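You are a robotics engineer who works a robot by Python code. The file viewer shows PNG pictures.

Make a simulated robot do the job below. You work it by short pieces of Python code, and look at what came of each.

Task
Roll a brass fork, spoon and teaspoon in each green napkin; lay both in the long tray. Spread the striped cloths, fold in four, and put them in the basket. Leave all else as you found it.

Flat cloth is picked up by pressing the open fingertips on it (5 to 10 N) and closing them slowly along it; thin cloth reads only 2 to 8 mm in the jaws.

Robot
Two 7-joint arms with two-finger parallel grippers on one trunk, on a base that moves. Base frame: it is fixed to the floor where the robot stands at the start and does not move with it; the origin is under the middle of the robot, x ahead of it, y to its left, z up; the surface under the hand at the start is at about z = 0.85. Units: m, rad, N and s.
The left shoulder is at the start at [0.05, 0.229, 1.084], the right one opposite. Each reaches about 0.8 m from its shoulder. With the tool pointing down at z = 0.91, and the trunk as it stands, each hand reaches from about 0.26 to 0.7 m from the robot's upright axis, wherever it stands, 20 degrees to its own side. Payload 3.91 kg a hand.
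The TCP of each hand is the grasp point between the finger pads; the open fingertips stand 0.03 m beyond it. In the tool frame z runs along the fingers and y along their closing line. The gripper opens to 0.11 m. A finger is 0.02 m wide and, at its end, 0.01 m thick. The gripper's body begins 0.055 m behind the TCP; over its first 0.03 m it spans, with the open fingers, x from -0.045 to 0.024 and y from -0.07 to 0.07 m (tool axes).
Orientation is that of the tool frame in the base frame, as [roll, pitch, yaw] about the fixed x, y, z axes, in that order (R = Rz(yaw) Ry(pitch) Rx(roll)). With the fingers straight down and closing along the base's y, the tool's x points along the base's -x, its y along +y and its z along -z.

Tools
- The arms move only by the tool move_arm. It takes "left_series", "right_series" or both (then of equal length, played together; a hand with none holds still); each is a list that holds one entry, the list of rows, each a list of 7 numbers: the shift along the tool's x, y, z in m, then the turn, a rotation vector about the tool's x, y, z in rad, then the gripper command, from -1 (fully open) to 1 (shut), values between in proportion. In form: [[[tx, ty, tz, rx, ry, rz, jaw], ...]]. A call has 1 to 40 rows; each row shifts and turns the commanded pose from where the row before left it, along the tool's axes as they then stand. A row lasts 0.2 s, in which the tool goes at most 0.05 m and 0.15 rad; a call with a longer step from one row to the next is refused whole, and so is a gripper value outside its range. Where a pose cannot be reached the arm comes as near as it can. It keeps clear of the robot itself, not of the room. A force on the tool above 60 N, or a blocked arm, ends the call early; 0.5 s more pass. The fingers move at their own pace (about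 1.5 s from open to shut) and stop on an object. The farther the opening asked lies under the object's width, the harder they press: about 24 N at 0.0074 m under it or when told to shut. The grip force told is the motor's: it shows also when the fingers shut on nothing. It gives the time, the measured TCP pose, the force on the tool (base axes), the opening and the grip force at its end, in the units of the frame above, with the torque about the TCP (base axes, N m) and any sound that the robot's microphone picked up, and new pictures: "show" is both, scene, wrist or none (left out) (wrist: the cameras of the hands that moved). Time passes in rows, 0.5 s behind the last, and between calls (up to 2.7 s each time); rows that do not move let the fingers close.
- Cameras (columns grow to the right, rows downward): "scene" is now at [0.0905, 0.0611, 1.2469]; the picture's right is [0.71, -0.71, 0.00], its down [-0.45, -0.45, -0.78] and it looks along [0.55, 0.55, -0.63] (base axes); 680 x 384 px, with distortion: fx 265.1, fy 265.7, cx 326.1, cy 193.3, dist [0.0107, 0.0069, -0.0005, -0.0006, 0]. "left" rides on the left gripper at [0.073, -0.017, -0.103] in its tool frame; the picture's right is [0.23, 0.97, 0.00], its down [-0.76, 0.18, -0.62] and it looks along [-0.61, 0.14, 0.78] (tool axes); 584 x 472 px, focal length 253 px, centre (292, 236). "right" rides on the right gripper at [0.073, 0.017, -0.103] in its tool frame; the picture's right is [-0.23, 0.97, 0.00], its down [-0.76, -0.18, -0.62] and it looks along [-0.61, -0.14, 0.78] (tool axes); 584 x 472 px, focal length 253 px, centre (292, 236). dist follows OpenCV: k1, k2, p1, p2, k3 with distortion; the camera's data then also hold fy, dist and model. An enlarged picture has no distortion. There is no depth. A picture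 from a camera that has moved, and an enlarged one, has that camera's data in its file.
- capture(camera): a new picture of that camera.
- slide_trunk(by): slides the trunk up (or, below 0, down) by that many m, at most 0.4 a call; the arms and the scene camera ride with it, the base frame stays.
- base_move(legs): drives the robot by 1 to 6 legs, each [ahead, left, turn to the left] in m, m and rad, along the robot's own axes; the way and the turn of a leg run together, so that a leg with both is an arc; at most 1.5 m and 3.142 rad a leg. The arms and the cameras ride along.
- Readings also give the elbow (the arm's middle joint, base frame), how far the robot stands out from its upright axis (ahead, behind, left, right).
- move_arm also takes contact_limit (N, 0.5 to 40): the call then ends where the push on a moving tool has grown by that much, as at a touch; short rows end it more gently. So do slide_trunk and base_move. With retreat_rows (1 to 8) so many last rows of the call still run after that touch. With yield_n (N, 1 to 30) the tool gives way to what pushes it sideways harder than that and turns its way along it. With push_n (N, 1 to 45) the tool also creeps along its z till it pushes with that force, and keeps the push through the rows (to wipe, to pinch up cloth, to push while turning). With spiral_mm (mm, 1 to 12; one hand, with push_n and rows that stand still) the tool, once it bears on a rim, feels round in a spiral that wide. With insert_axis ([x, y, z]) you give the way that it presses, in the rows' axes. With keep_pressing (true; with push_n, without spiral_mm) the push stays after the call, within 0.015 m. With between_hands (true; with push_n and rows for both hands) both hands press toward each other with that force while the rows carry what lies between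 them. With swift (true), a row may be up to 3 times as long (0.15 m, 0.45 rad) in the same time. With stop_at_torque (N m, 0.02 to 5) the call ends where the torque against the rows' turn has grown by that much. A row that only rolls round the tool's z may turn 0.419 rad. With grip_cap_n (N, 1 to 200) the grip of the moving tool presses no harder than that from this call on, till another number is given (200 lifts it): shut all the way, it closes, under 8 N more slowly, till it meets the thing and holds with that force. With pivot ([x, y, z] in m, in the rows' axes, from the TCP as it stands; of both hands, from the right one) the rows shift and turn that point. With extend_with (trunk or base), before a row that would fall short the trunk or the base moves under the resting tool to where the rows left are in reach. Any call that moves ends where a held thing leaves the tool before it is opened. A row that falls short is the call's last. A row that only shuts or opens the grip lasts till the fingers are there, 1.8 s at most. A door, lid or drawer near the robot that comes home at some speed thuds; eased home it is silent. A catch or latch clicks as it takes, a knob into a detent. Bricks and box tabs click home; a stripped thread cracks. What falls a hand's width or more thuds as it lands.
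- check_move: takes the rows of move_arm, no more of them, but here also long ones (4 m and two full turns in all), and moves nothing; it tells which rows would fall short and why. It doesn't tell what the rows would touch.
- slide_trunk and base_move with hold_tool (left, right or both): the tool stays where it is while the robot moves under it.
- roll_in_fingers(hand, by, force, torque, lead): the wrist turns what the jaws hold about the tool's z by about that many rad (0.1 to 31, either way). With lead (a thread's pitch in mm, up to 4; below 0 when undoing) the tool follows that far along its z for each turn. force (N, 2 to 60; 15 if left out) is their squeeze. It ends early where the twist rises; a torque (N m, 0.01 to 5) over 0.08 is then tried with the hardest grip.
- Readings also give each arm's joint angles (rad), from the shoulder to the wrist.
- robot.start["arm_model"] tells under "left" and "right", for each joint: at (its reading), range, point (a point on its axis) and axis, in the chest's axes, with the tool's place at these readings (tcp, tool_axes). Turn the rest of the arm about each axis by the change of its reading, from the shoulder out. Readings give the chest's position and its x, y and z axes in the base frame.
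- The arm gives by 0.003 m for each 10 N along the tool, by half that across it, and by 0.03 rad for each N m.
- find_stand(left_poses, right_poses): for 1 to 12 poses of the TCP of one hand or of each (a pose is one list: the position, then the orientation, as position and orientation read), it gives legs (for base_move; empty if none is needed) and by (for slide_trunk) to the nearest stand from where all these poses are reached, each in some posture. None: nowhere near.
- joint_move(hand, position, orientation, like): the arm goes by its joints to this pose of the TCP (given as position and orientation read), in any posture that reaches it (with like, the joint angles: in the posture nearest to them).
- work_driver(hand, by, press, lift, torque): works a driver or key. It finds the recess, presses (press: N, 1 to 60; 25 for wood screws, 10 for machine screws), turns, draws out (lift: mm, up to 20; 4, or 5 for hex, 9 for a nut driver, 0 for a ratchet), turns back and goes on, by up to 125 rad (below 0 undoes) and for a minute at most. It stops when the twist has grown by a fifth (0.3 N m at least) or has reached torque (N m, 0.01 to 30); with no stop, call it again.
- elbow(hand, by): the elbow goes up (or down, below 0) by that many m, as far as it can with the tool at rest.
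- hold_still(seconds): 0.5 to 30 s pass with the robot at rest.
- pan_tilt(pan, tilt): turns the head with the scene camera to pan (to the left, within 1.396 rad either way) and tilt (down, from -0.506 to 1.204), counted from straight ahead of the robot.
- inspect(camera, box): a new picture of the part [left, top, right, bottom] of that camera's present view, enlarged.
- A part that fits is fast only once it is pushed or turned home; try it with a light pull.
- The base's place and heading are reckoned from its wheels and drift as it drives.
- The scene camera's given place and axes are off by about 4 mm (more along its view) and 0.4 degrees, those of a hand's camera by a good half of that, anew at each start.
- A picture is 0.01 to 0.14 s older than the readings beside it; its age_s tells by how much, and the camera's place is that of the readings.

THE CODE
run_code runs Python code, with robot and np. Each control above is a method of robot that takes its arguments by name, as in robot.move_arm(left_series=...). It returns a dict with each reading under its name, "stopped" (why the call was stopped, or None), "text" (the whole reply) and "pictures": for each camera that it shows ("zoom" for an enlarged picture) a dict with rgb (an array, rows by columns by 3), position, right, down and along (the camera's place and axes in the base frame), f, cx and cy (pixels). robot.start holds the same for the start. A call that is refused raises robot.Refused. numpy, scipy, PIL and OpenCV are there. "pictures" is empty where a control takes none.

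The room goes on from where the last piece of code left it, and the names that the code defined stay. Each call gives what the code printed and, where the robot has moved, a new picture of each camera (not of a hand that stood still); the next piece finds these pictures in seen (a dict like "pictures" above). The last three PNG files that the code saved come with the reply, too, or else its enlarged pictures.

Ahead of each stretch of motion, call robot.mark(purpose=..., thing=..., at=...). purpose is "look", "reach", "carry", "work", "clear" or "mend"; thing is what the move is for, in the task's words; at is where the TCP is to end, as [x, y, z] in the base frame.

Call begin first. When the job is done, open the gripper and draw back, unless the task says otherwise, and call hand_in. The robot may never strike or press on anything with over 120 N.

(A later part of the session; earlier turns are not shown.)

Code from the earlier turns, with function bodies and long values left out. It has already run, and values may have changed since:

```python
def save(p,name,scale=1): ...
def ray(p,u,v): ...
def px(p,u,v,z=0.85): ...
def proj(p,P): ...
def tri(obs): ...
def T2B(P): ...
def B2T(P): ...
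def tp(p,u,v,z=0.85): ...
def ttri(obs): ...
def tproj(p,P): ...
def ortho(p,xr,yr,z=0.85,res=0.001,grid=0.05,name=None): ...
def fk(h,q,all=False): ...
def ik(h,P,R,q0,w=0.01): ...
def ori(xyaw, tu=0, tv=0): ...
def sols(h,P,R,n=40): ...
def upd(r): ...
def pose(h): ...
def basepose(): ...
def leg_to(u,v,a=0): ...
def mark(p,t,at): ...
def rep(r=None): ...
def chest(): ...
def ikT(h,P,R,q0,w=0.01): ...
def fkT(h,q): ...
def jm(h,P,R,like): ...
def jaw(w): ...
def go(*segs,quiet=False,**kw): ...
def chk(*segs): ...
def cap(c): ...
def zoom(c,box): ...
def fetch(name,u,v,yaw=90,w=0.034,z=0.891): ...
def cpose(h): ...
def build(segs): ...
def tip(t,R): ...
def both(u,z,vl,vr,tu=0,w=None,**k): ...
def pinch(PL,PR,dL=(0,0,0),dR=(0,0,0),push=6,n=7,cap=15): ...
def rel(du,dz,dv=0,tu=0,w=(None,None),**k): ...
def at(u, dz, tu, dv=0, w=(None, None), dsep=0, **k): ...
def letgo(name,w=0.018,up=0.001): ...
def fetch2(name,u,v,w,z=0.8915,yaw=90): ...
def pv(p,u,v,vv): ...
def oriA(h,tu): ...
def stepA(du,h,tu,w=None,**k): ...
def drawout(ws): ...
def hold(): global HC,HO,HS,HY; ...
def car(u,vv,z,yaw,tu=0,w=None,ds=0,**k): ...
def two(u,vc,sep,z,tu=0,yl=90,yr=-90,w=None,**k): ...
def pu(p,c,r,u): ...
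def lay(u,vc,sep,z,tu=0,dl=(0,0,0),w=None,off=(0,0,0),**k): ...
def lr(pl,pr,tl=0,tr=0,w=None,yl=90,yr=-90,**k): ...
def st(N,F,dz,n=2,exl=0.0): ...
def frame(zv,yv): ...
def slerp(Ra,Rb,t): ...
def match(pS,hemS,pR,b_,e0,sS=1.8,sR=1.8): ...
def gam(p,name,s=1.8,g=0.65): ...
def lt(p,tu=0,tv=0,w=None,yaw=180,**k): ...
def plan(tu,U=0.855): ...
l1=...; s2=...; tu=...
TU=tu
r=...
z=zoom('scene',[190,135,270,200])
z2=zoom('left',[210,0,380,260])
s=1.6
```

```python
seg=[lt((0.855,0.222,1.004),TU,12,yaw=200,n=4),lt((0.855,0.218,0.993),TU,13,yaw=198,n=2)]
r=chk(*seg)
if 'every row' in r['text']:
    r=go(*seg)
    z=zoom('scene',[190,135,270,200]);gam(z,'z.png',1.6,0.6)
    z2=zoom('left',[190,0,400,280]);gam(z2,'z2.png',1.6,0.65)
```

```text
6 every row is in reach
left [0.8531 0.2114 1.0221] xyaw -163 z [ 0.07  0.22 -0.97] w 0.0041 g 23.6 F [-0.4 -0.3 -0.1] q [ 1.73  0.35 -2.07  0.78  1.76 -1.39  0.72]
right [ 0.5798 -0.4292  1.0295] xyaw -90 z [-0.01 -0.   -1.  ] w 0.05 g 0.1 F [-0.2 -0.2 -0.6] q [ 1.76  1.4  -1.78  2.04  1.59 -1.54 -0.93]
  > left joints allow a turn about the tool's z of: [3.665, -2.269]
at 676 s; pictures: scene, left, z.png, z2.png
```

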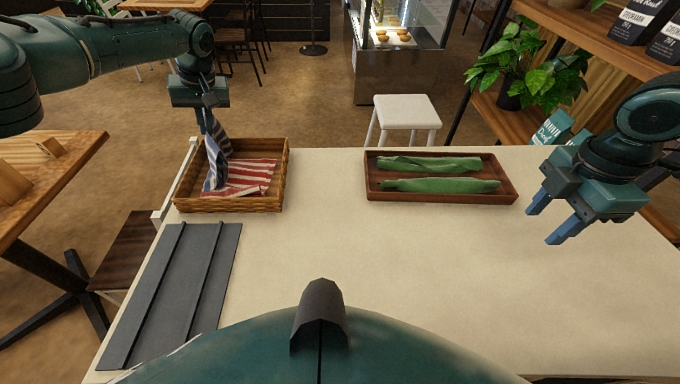

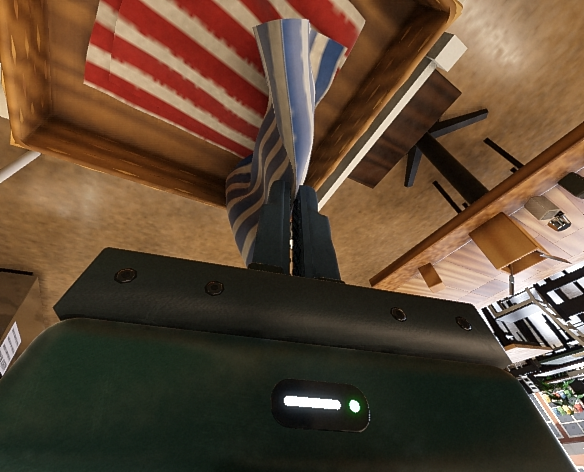

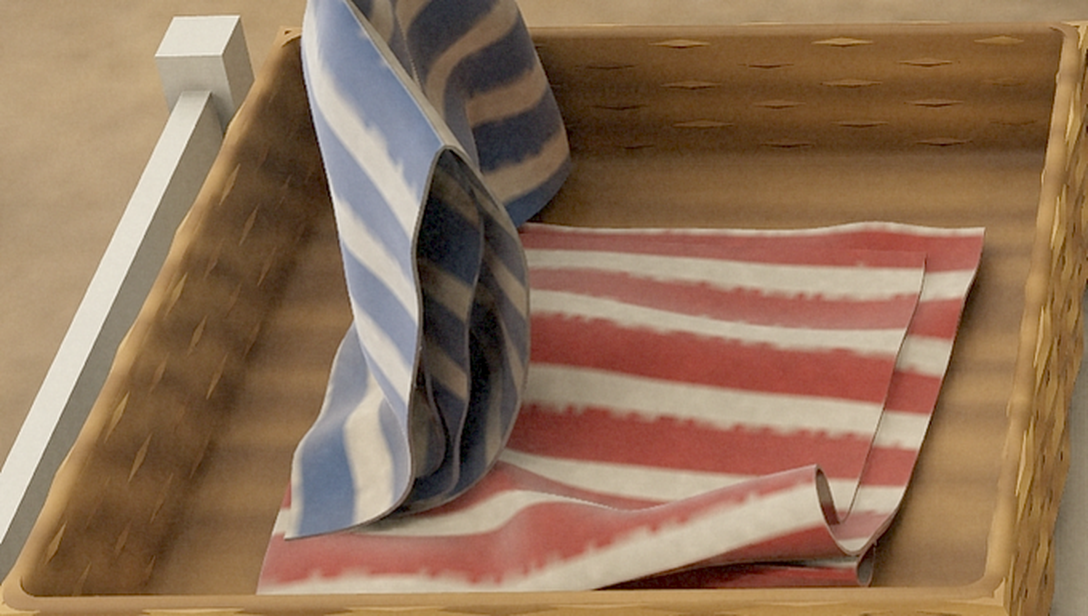

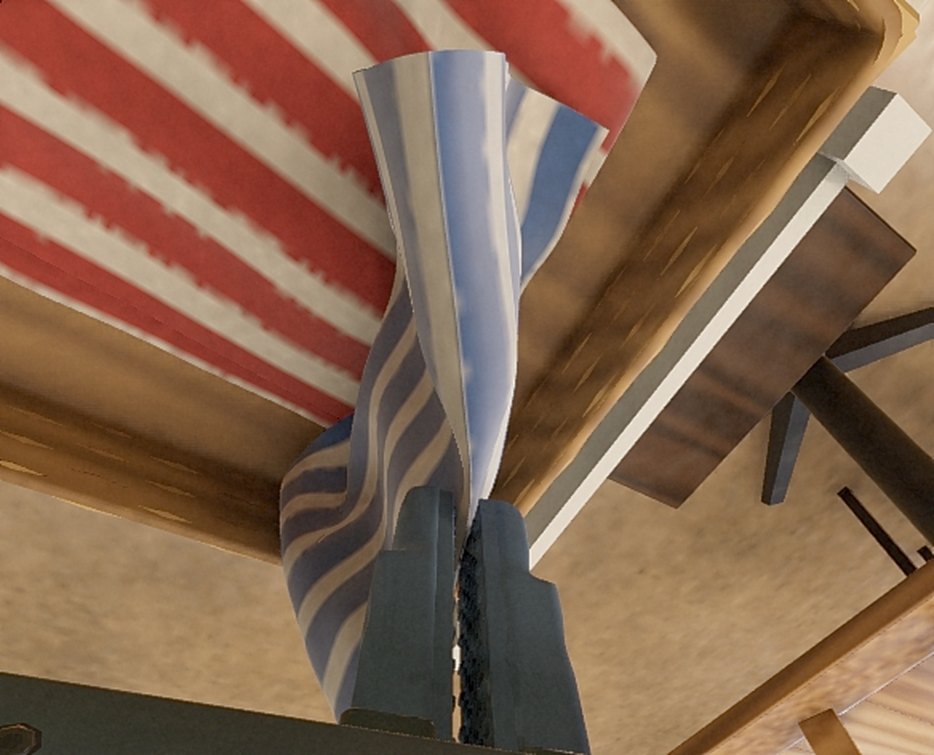

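```python
seg=[lt((0.853,0.192,0.980),TU,14,yaw=188,n=3),lt((0.851,0.160,0.950),TU,16,yaw=180,n=3)]
r=chk(*seg)
if 'every row' in r['text']:
    r=go(*seg)
    z=zoom('scene',[190,135,270,200]);gam(z,'z.png',1.6,0.6)
    gam(cap('left'),'l.png',1.8,0.7)
```

```text
6 every row is in reach
left [0.8482 0.1525 0.9781] xyaw 179 z [ 0.07  0.28 -0.96] w 0.0041 g 23.4 F [0.  0.1 0.1] q [ 1.64  0.21 -2.07  0.74  1.7  -1.38  0.52]
right [ 0.5798 -0.4293  1.0295] xyaw -90 z [-0. -0. -1.] w 0.05 g 0.0 F [-0.4 -0.3 -0.4] q [ 1.76  1.4  -1.78  2.04  1.59 -1.54 -0.93]
  > left joints allow a turn about the tool's z of: [3.491, -2.443]
at 678 s; pictures: scene, left, z.png, l.png
```

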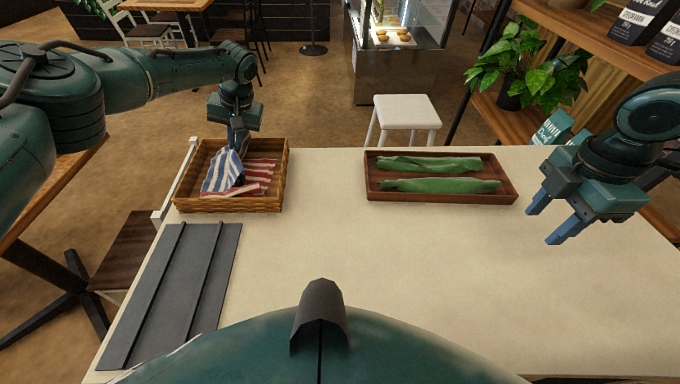

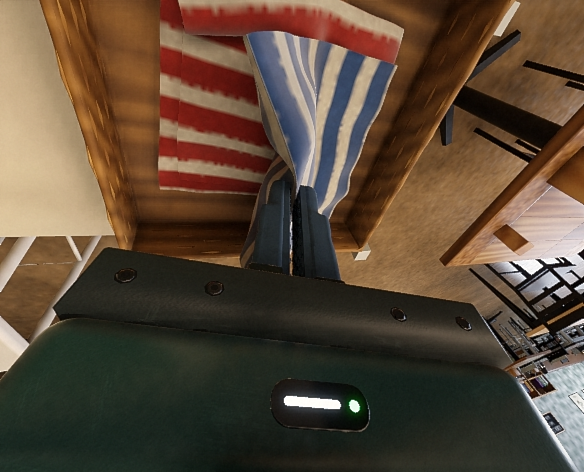

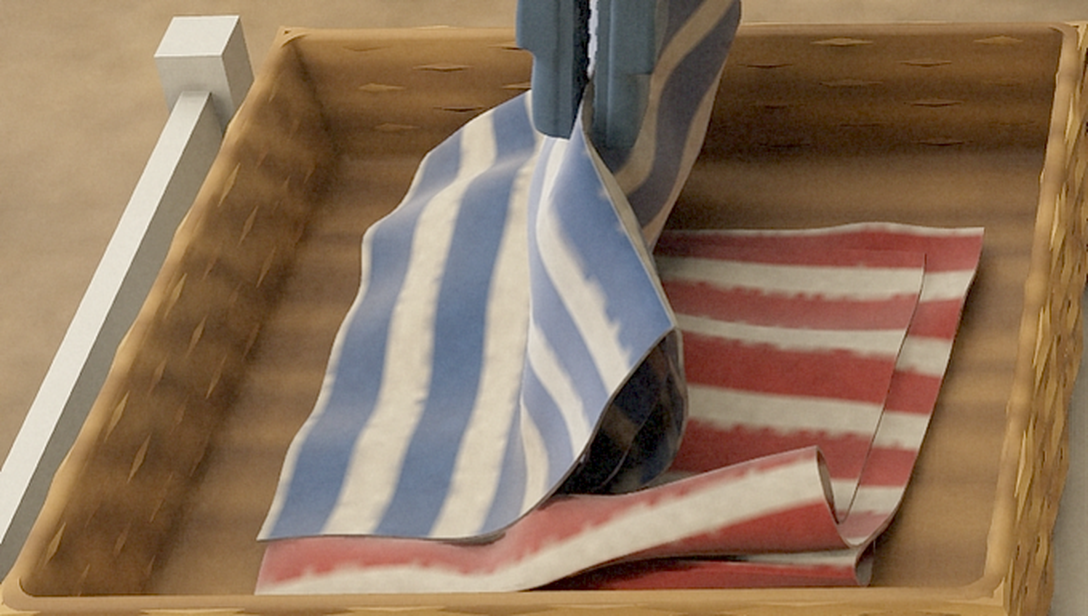

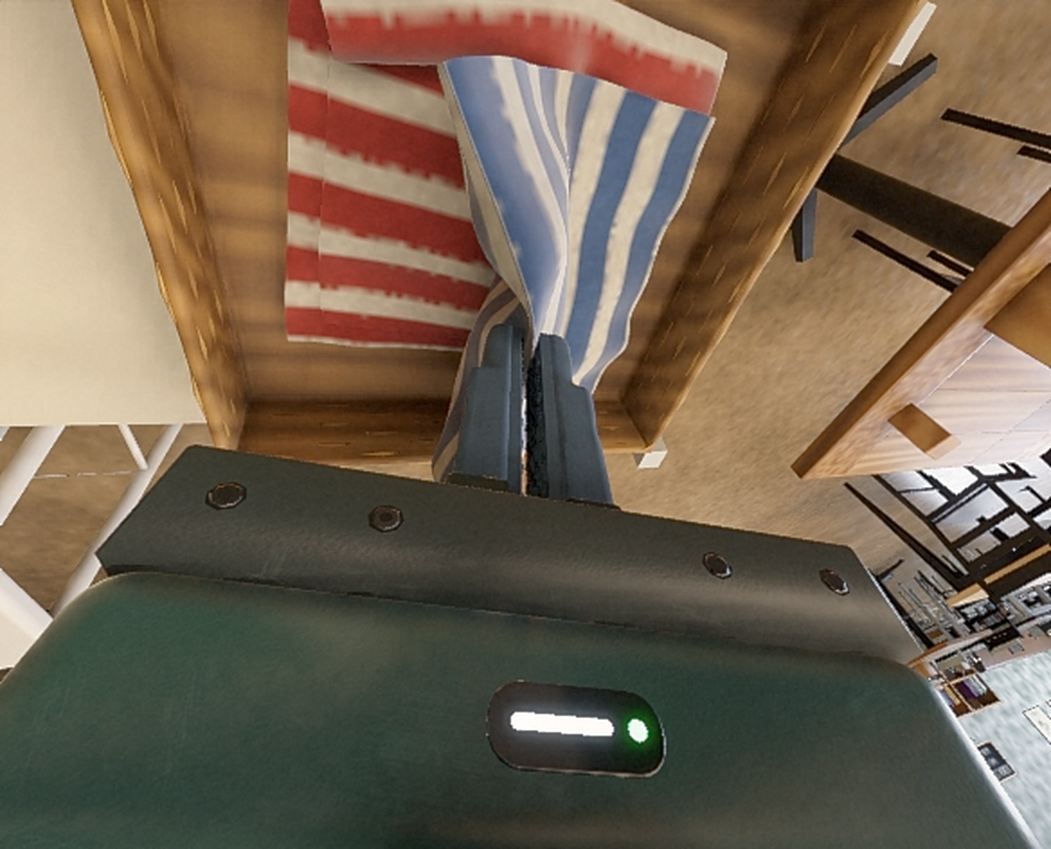

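```python
pl=cap('left');z2=zoom('left',[140,0,420,226]);gam(z2,'z2.png',1.7,0.7)
print('red crest',ttri([(z,818/s,448/s),(pl,183,27)]))
print('blue near corner',ttri([(z,257/s,541/s),(pl,397,65)]))
print('blue near apex',ttri([(z,674/s,327/s),(pl,246,36)]))
```

```text
red crest (array([0.7889, 0.1043, 0.8919]), [array([ 2.5, -0.9]), array([ 2.1, -0.6])])
blue near corner (array([0.7844, 0.2621, 0.8593]), [array([5.3, 2.5]), array([2.7, 1.2])])
blue near apex (array([0.7809, 0.1289, 0.943 ]), [array([ 3.4, -0.4]), array([ 3.4, -0.3])])
at 678 s; pictures: z2.png
```

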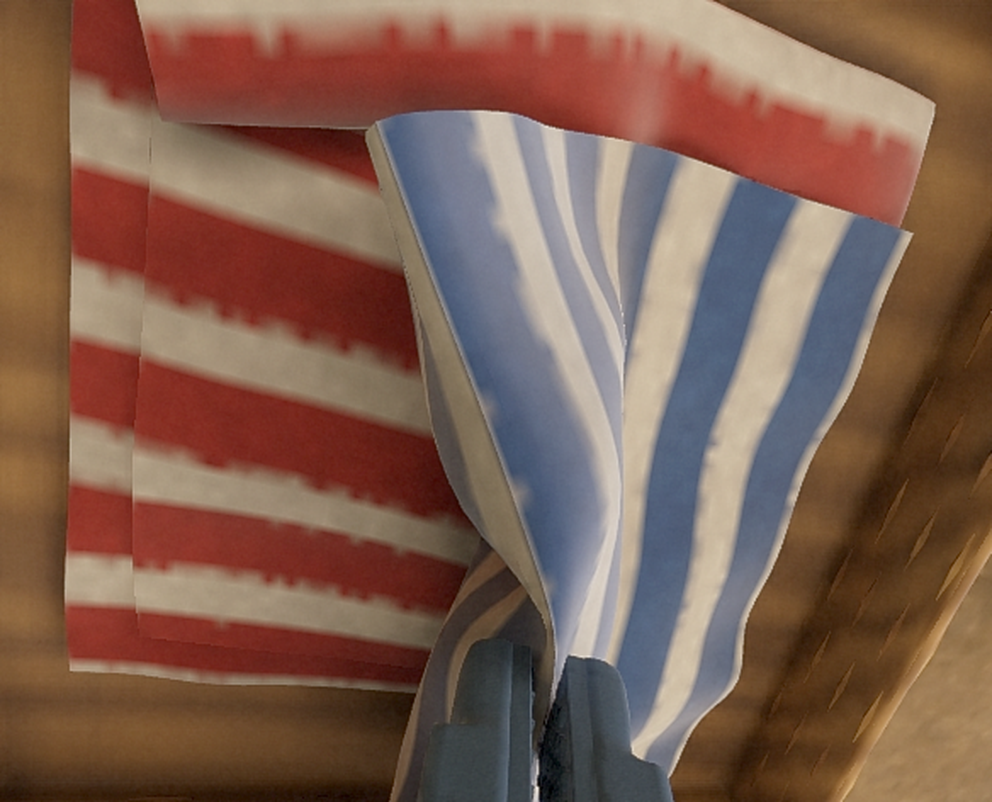

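```python
seg=[lt((0.864,0.140,0.922),8,18,yaw=180,n=3),lt((0.865,0.122,0.892),9,21,yaw=180,n=3),lt((0.853,0.118,0.883),7,22,yaw=180,n=3)]
r=chk(*seg)
if 'every row' in r['text']:
    r=go(*seg)
    z=zoom('scene',[190,135,270,200]);gam(z,'z.png',1.6,0.6)
    gam(cap('left'),'l.png',1.8,0.7)
```

```text
9 every row is in reach
left [0.8486 0.1066 0.9107] xyaw 177 z [ 0.12  0.37 -0.92] w 0.0041 g 24.3 F [0.  0.  0.1] q [ 1.48  0.02 -2.14  0.57  1.61 -1.3   0.6 ]
right [ 0.5798 -0.4293  1.0295] xyaw -90 z [-0. -0. -1.] w 0.05 g 0.0 F [-0.3 -0.3 -0.5] q [ 1.75  1.4  -1.79  2.04  1.58 -1.53 -0.93]
  > left joints allow a turn about the tool's z of: [3.491, -2.443]
at 681 s; pictures: scene, left, z.png, l.png
```

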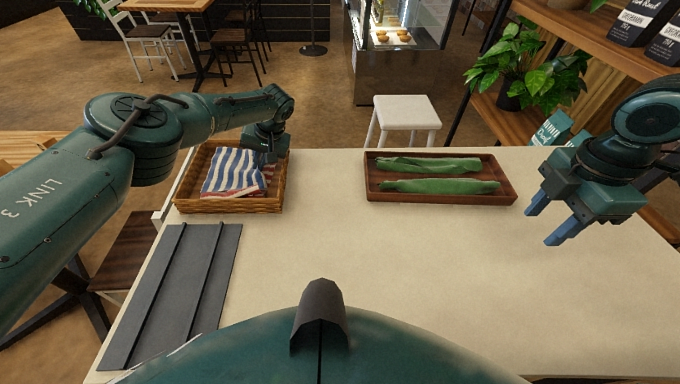

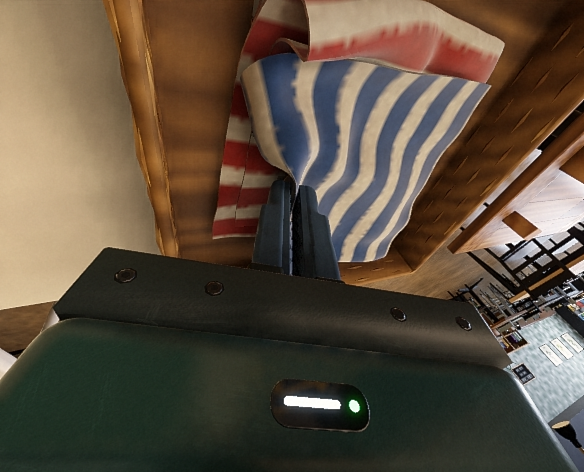

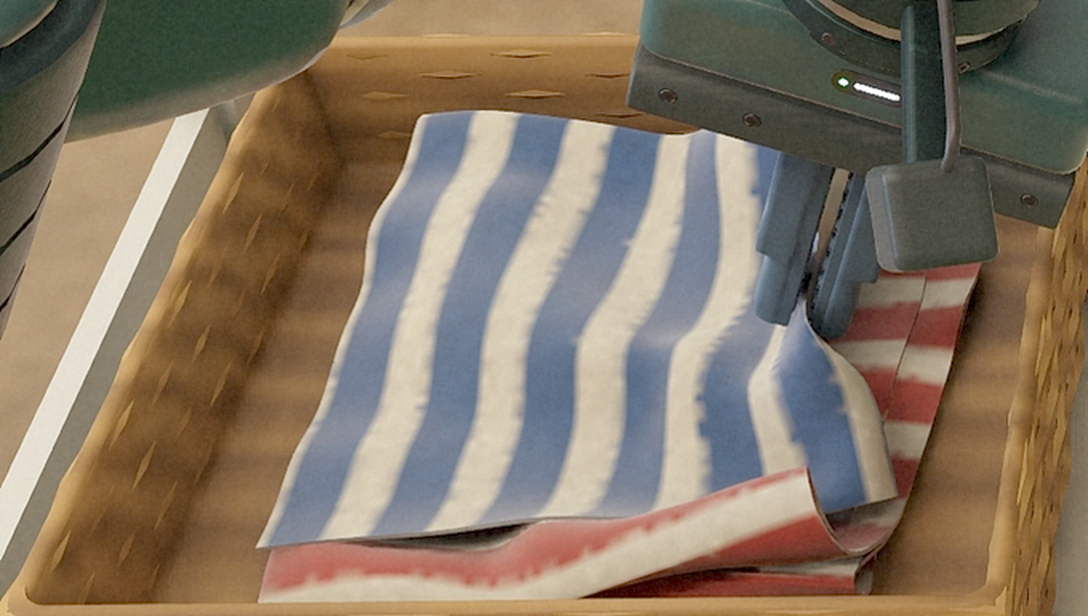

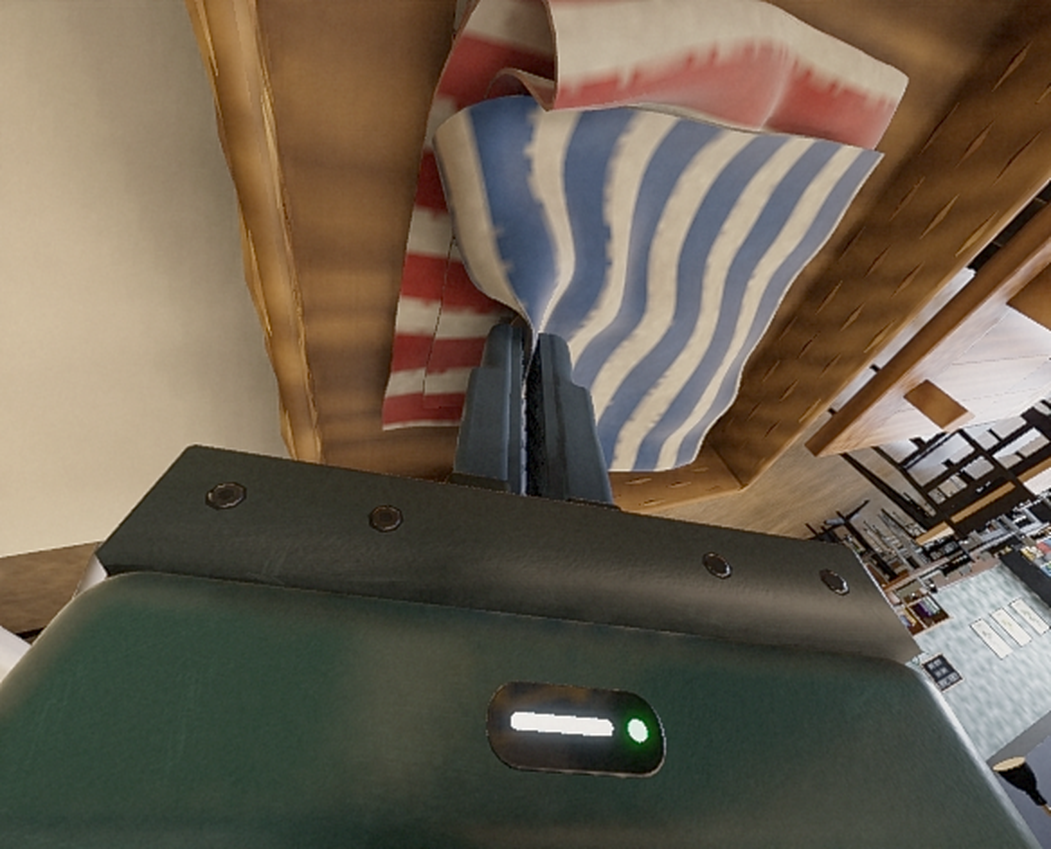

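```python
mark('clear','blue striped cloth',(0.80,0.09,0.99))
seg=[lt((0.851,0.110,0.883),7,22,n=1),lt((0.851,0.104,0.886),7,22,w=0.024,n=2),lt((0.850,0.092,0.915),7,18,w=0.028,n=2),lt((0.825,0.095,0.965),4,6,w=0.028,n=3)]
r=chk(*seg)
if 'every row' in r['text']:
    r=go(*seg)
    z=zoom('scene',[190,135,270,200]);gam(z,'z.png',1.6,0.6)
    gam(cap('left'),'l.png',1.8,0.7)
```

```text
8 every row is in reach
left [0.8232 0.0917 0.9956] xyaw 180 z [ 0.07  0.1  -0.99] w 0.0281 g 0.1 F [-0.2 -0.2  0.1] q [ 1.7   0.27 -2.01  0.97  1.78 -1.32  0.67]
right [ 0.5799 -0.4295  1.0295] xyaw -90 z [-0.01 -0.   -1.  ] w 0.05 g 0.1 F [-0.1  0.1 -0.3] q [ 1.76  1.4  -1.78  2.04  1.59 -1.54 -0.93]
  > left joints allow a turn about the tool's z of: [3.665, -2.269]
at 683 s; pictures: scene, left, z.png, l.png
```

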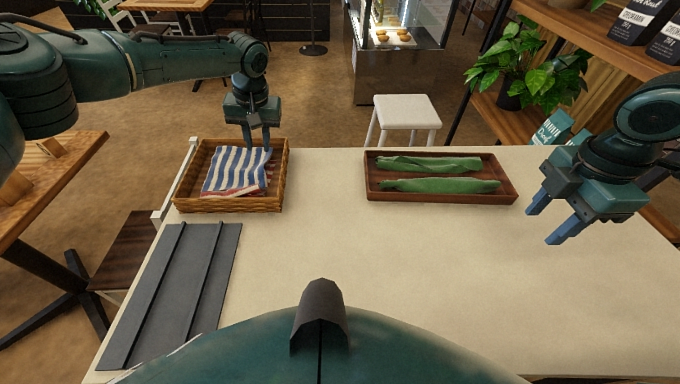

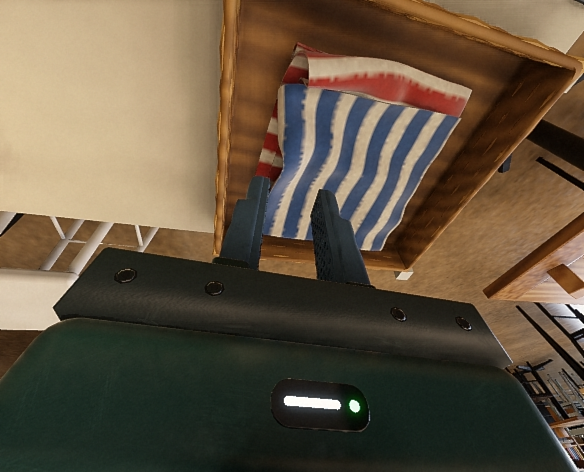

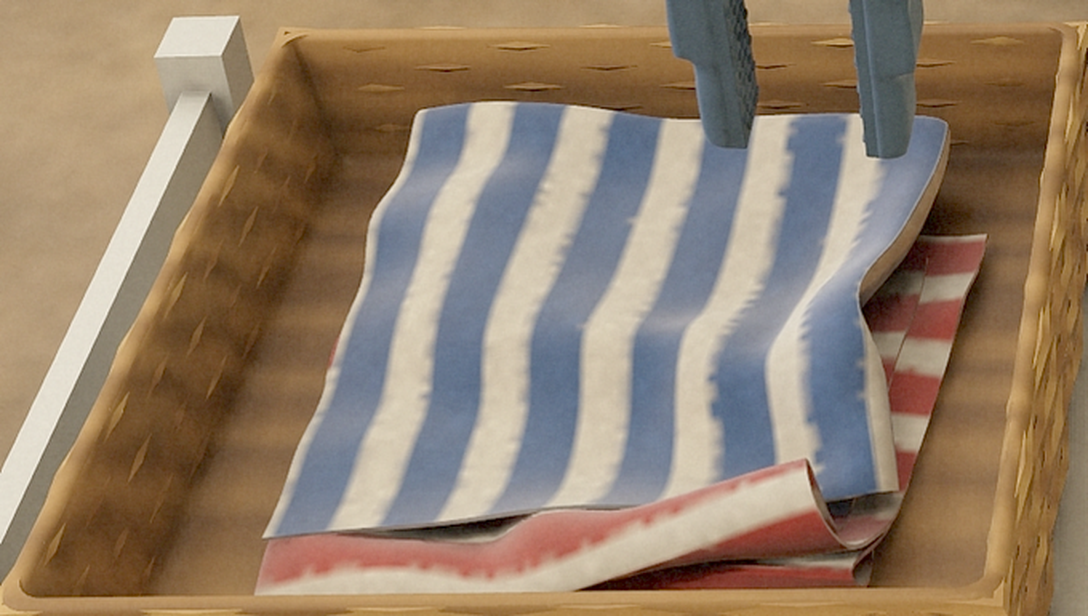

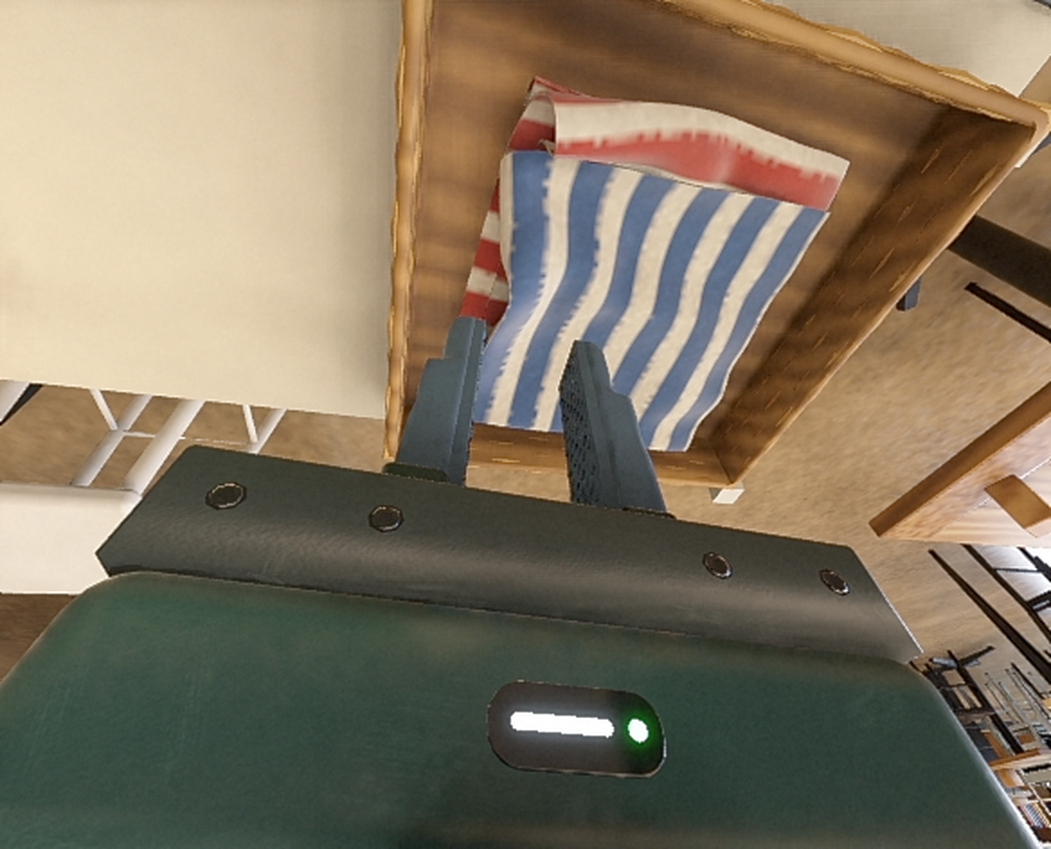

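```python
pl=cap('left');z2=zoom('left',[230,25,490,265]);gam(z2,'z2.png',1.9,0.7)
k=1.8
for nm,a,b in [('blue near-left',(262,538),(829,211)),('blue far-left',(416,111),(688,450)),('blue near-right',(880,493),(513,153)),
               ('red crest',(806,460),(554,152)),('blue far stripe',(515,101),(650,447)),('blue far stripe2',(795,114),(511,426)),('blue mid right',(862,305),(507,295))]:
    print(nm,ttri([(z,a[0]/s,a[1]/s),(pl,b[0]/k,b[1]/k)]))
z3=zoom('scene',[235,165,285,200]);gam(z3,'z.png',1.5,0.6)
```

```text
blue near-left (array([0.7849, 0.2604, 0.859 ]), [array([6.3, 4.1]), array([2.7, 1.9])])
blue far-left (array([0.9544, 0.2605, 0.8725]), [array([3.2, 4.3]), array([1. , 1.7])])
blue near-right (array([0.7891, 0.0908, 0.8739]), [array([ 2.3, -0.3]), array([ 1.3, -0. ])])
red crest (array([0.7808, 0.1044, 0.8955]), [array([ 4.6, -0.1]), array([2.8, 0.2])])
blue far stripe (array([0.9478, 0.2246, 0.881 ]), [array([4.8, 5.1]), array([1.6, 2.1])])
blue far stripe2 (array([0.8978, 0.1166, 0.9208]), [array([15.8, -5.6]), array([ 7.9, -2.1])])
blue mid right (array([0.8423, 0.099 , 0.8945]), [array([ 4.4, -0.8]), array([ 2.3, -0.2])])
at 683 s; pictures: z2.png, z.png
```

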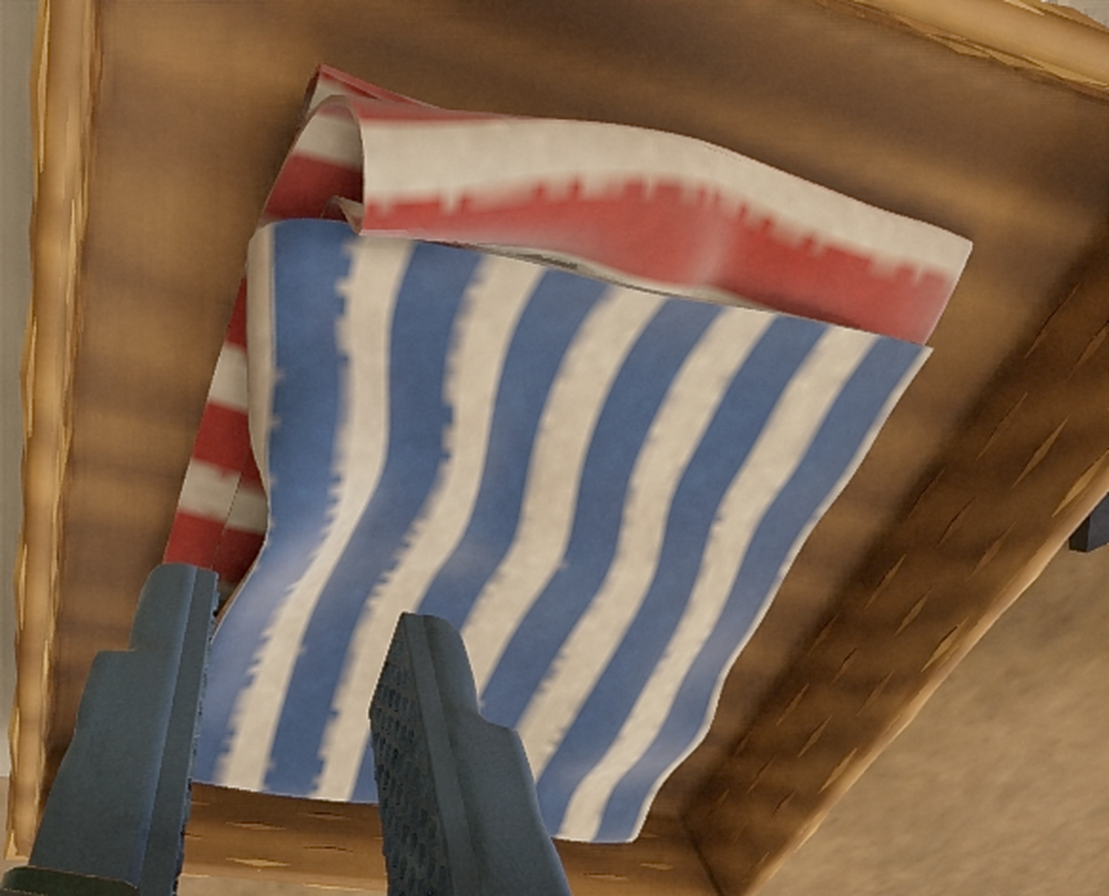

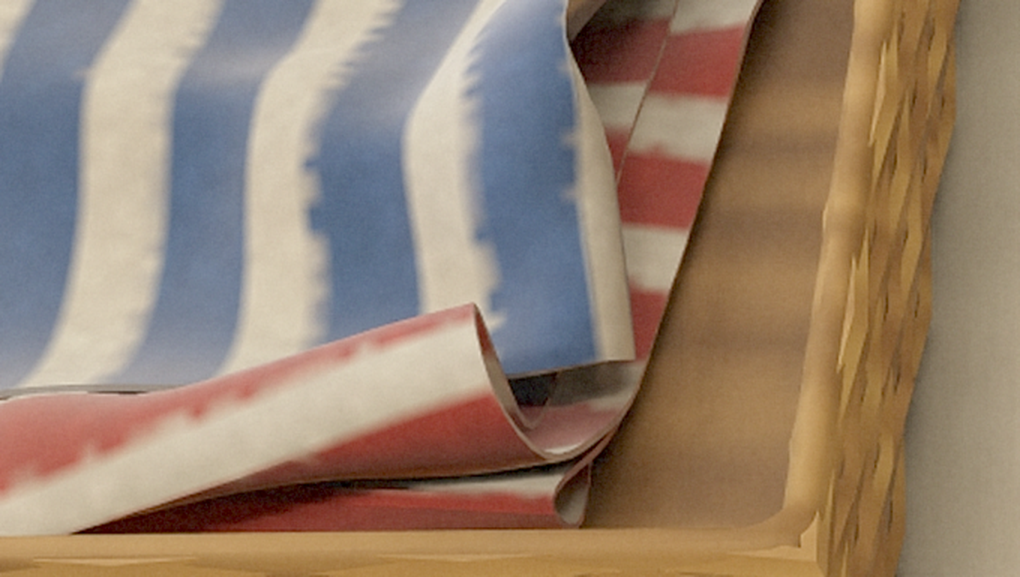

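```python
for U in (0.93,0.945): 
    C=B2T(z['position']);a=tp(z,945/s,122/s,0.85);t=(U-C[0])/(a[0]-C[0]);print('far right',C+t*(a-C))
mark('work','red striped cloth (smooth its edge down)',(0.764,0.127,0.897))
seg=[lt((0.808,0.127,0.905),2,0,w=0.026,n=3),lt((0.802,0.127,0.888),2,0,n=2),lt((0.786,0.127,0.884),2,0,n=2),lt((0.770,0.127,0.874),2,0,n=2),lt((0.764,0.127,0.867),2,0,n=2)]
r=chk(*seg)
if 'every row' in r['text']:
    r=go(*seg)
    z3=zoom('scene',[215,150,295,210]);gam(z3,'z.png',1.5,0.6)
    gam(cap('left'),'l.png',1.8,0.7)
```

```text
far right [0.93   0.0897 0.889 ]
far right [0.945  0.0934 0.8772]
11 every row is in reach
left [0.7624 0.1275 0.897 ] xyaw -180 z [ 0.03 -0.   -1.  ] w 0.0252 g 0.1 F [ 0.1 -0.1  1.5] q [ 1.57  0.49 -2.04  1.26  1.69 -1.1   0.76]
right [ 0.5797 -0.4294  1.0295] xyaw -90 z [-0. -0. -1.] w 0.05 g 0.2 F [ 0.2 -0.3 -0.3] q [ 1.76  1.4  -1.79  2.04  1.58 -1.53 -0.93]
  > left joints allow a turn about the tool's z of: [3.665, -2.269]
at 686 s; pictures: scene, left, z.png, l.png
```

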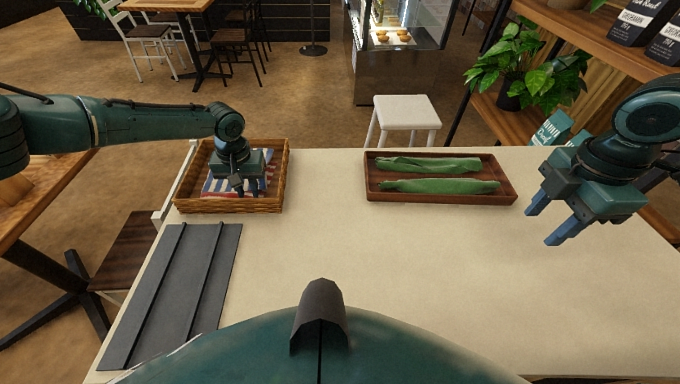

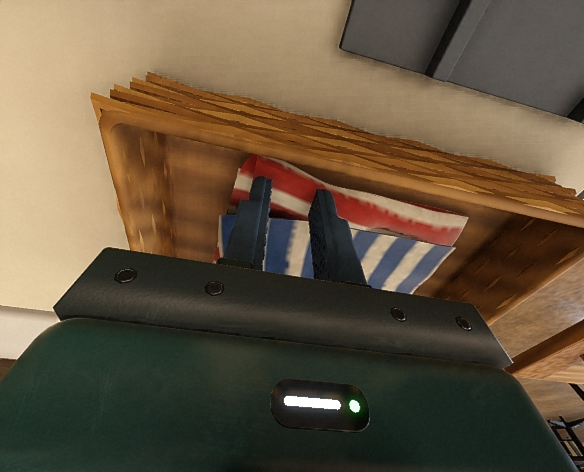

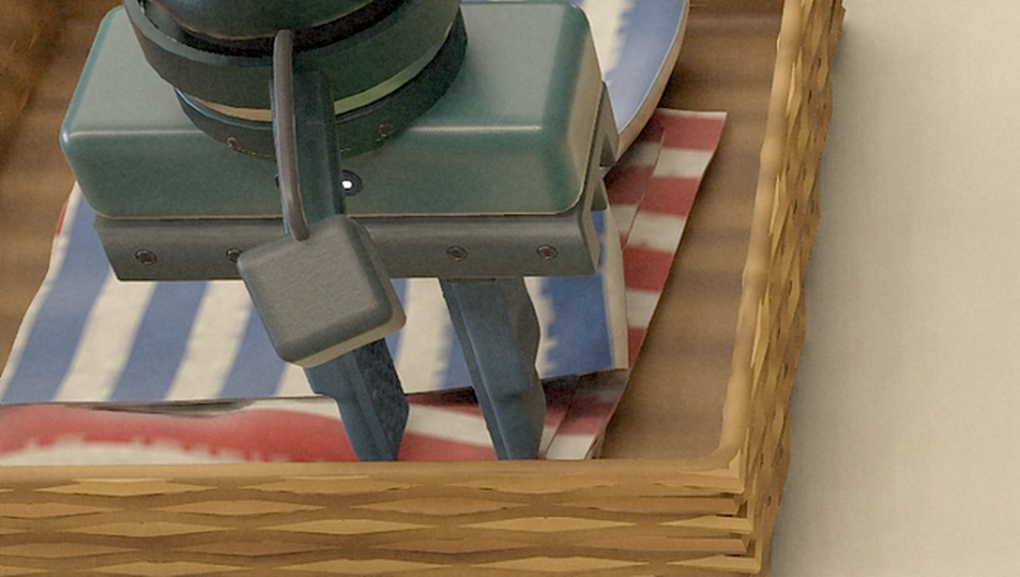

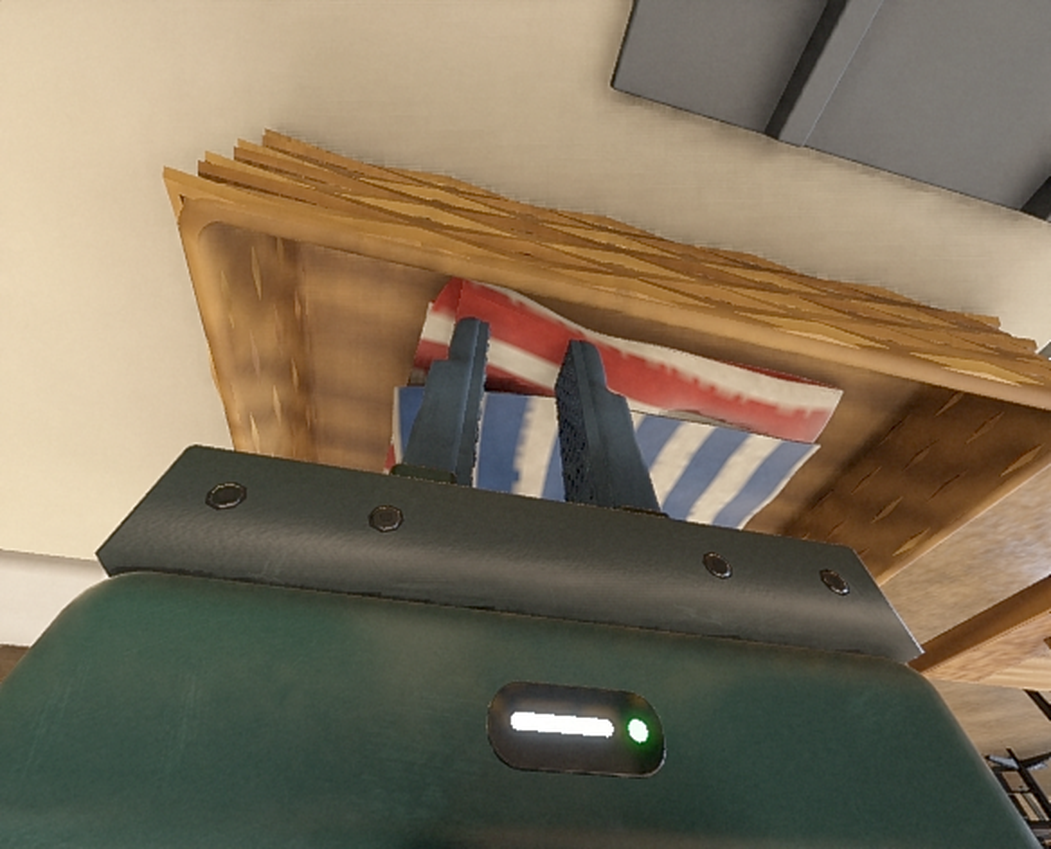

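```python
mark('clear','basket with both striped cloths',(0.72,0.27,1.02))
seg=[lt((0.763,0.127,0.90),2,0,n=2),lt((0.762,0.135,0.94),2,0,w=0.04,n=2),lt((0.745,0.275,0.985),0,0,w=0.11,yaw=140,n=6)]
r=chk(*seg)
if 'every row' in r['text']:
    r=go(*seg)
    z=zoom('scene',[165,130,305,215]);gam(z,'z.png',1.6,0.7)
    gam(cap('left'),'l.png',1.8,0.7)
```

```text
10 every row is in reach
left [0.7457 0.2743 1.0148] xyaw 140 z [-0.  0. -1.] w 0.1099 g 0.1 F [ 0.2 -0.3  0.2] q [ 1.81  0.85 -2.01  1.37  1.78 -1.36 -0.24]
right [ 0.5797 -0.4293  1.0295] xyaw -90 z [-0.01 -0.   -1.  ] w 0.05 g 0.2 F [ 0.2 -0.2 -0.5] q [ 1.76  1.4  -1.78  2.04  1.59 -1.54 -0.93]
  > left joints allow a turn about the tool's z of: [2.793, -3.316]
at 688 s; pictures: scene, left, z.png, l.png
```

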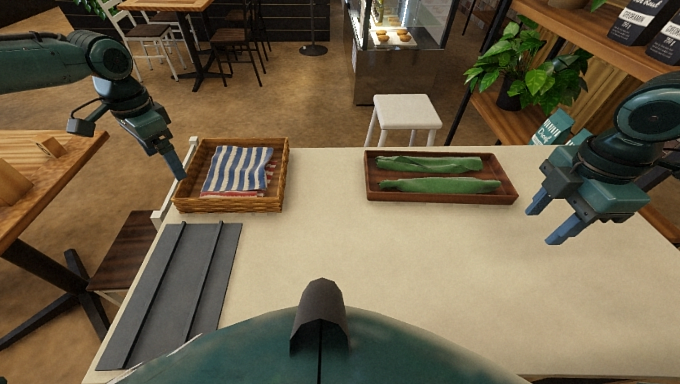

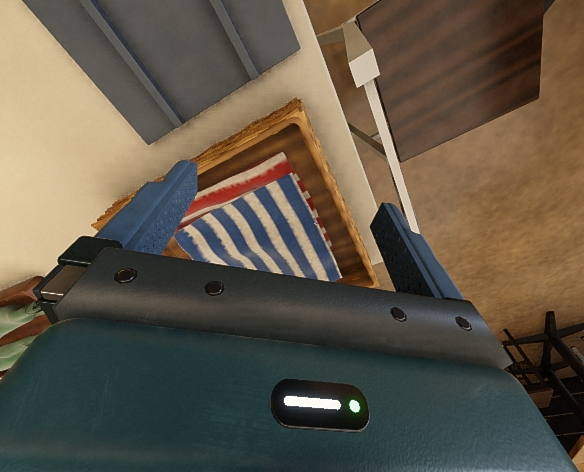

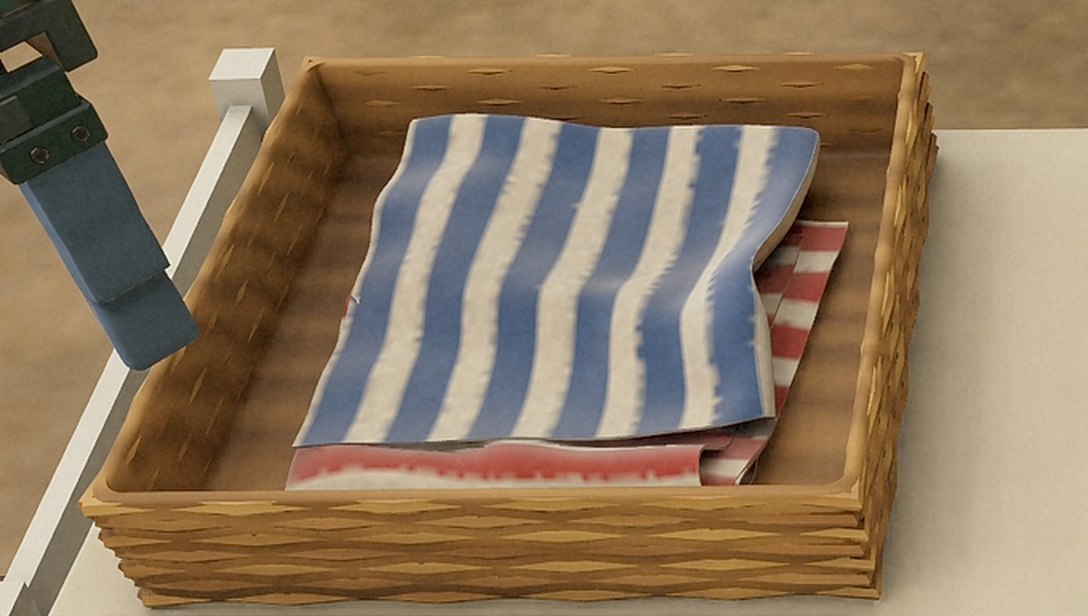

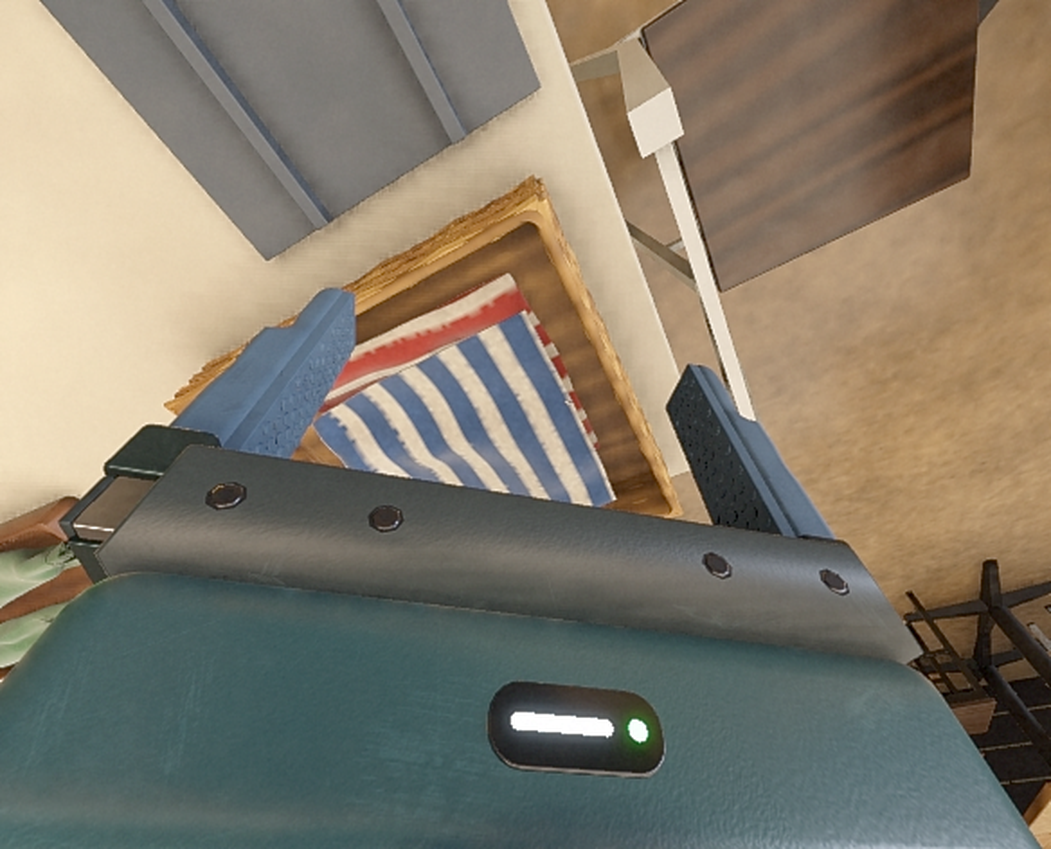

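```python
z2=zoom('left',[240,145,370,290]);gam(z2,'z2.png',2.0,0.65)
z=zoom('scene',[195,165,275,205]);gam(z,'z.png',1.6,0.6)
z3=zoom('scene',[355,135,530,220]);gam(z3,'z3.png',1.8,0.8)
```

```text
at 688 s; pictures: z2.png, z.png, z3.png
```

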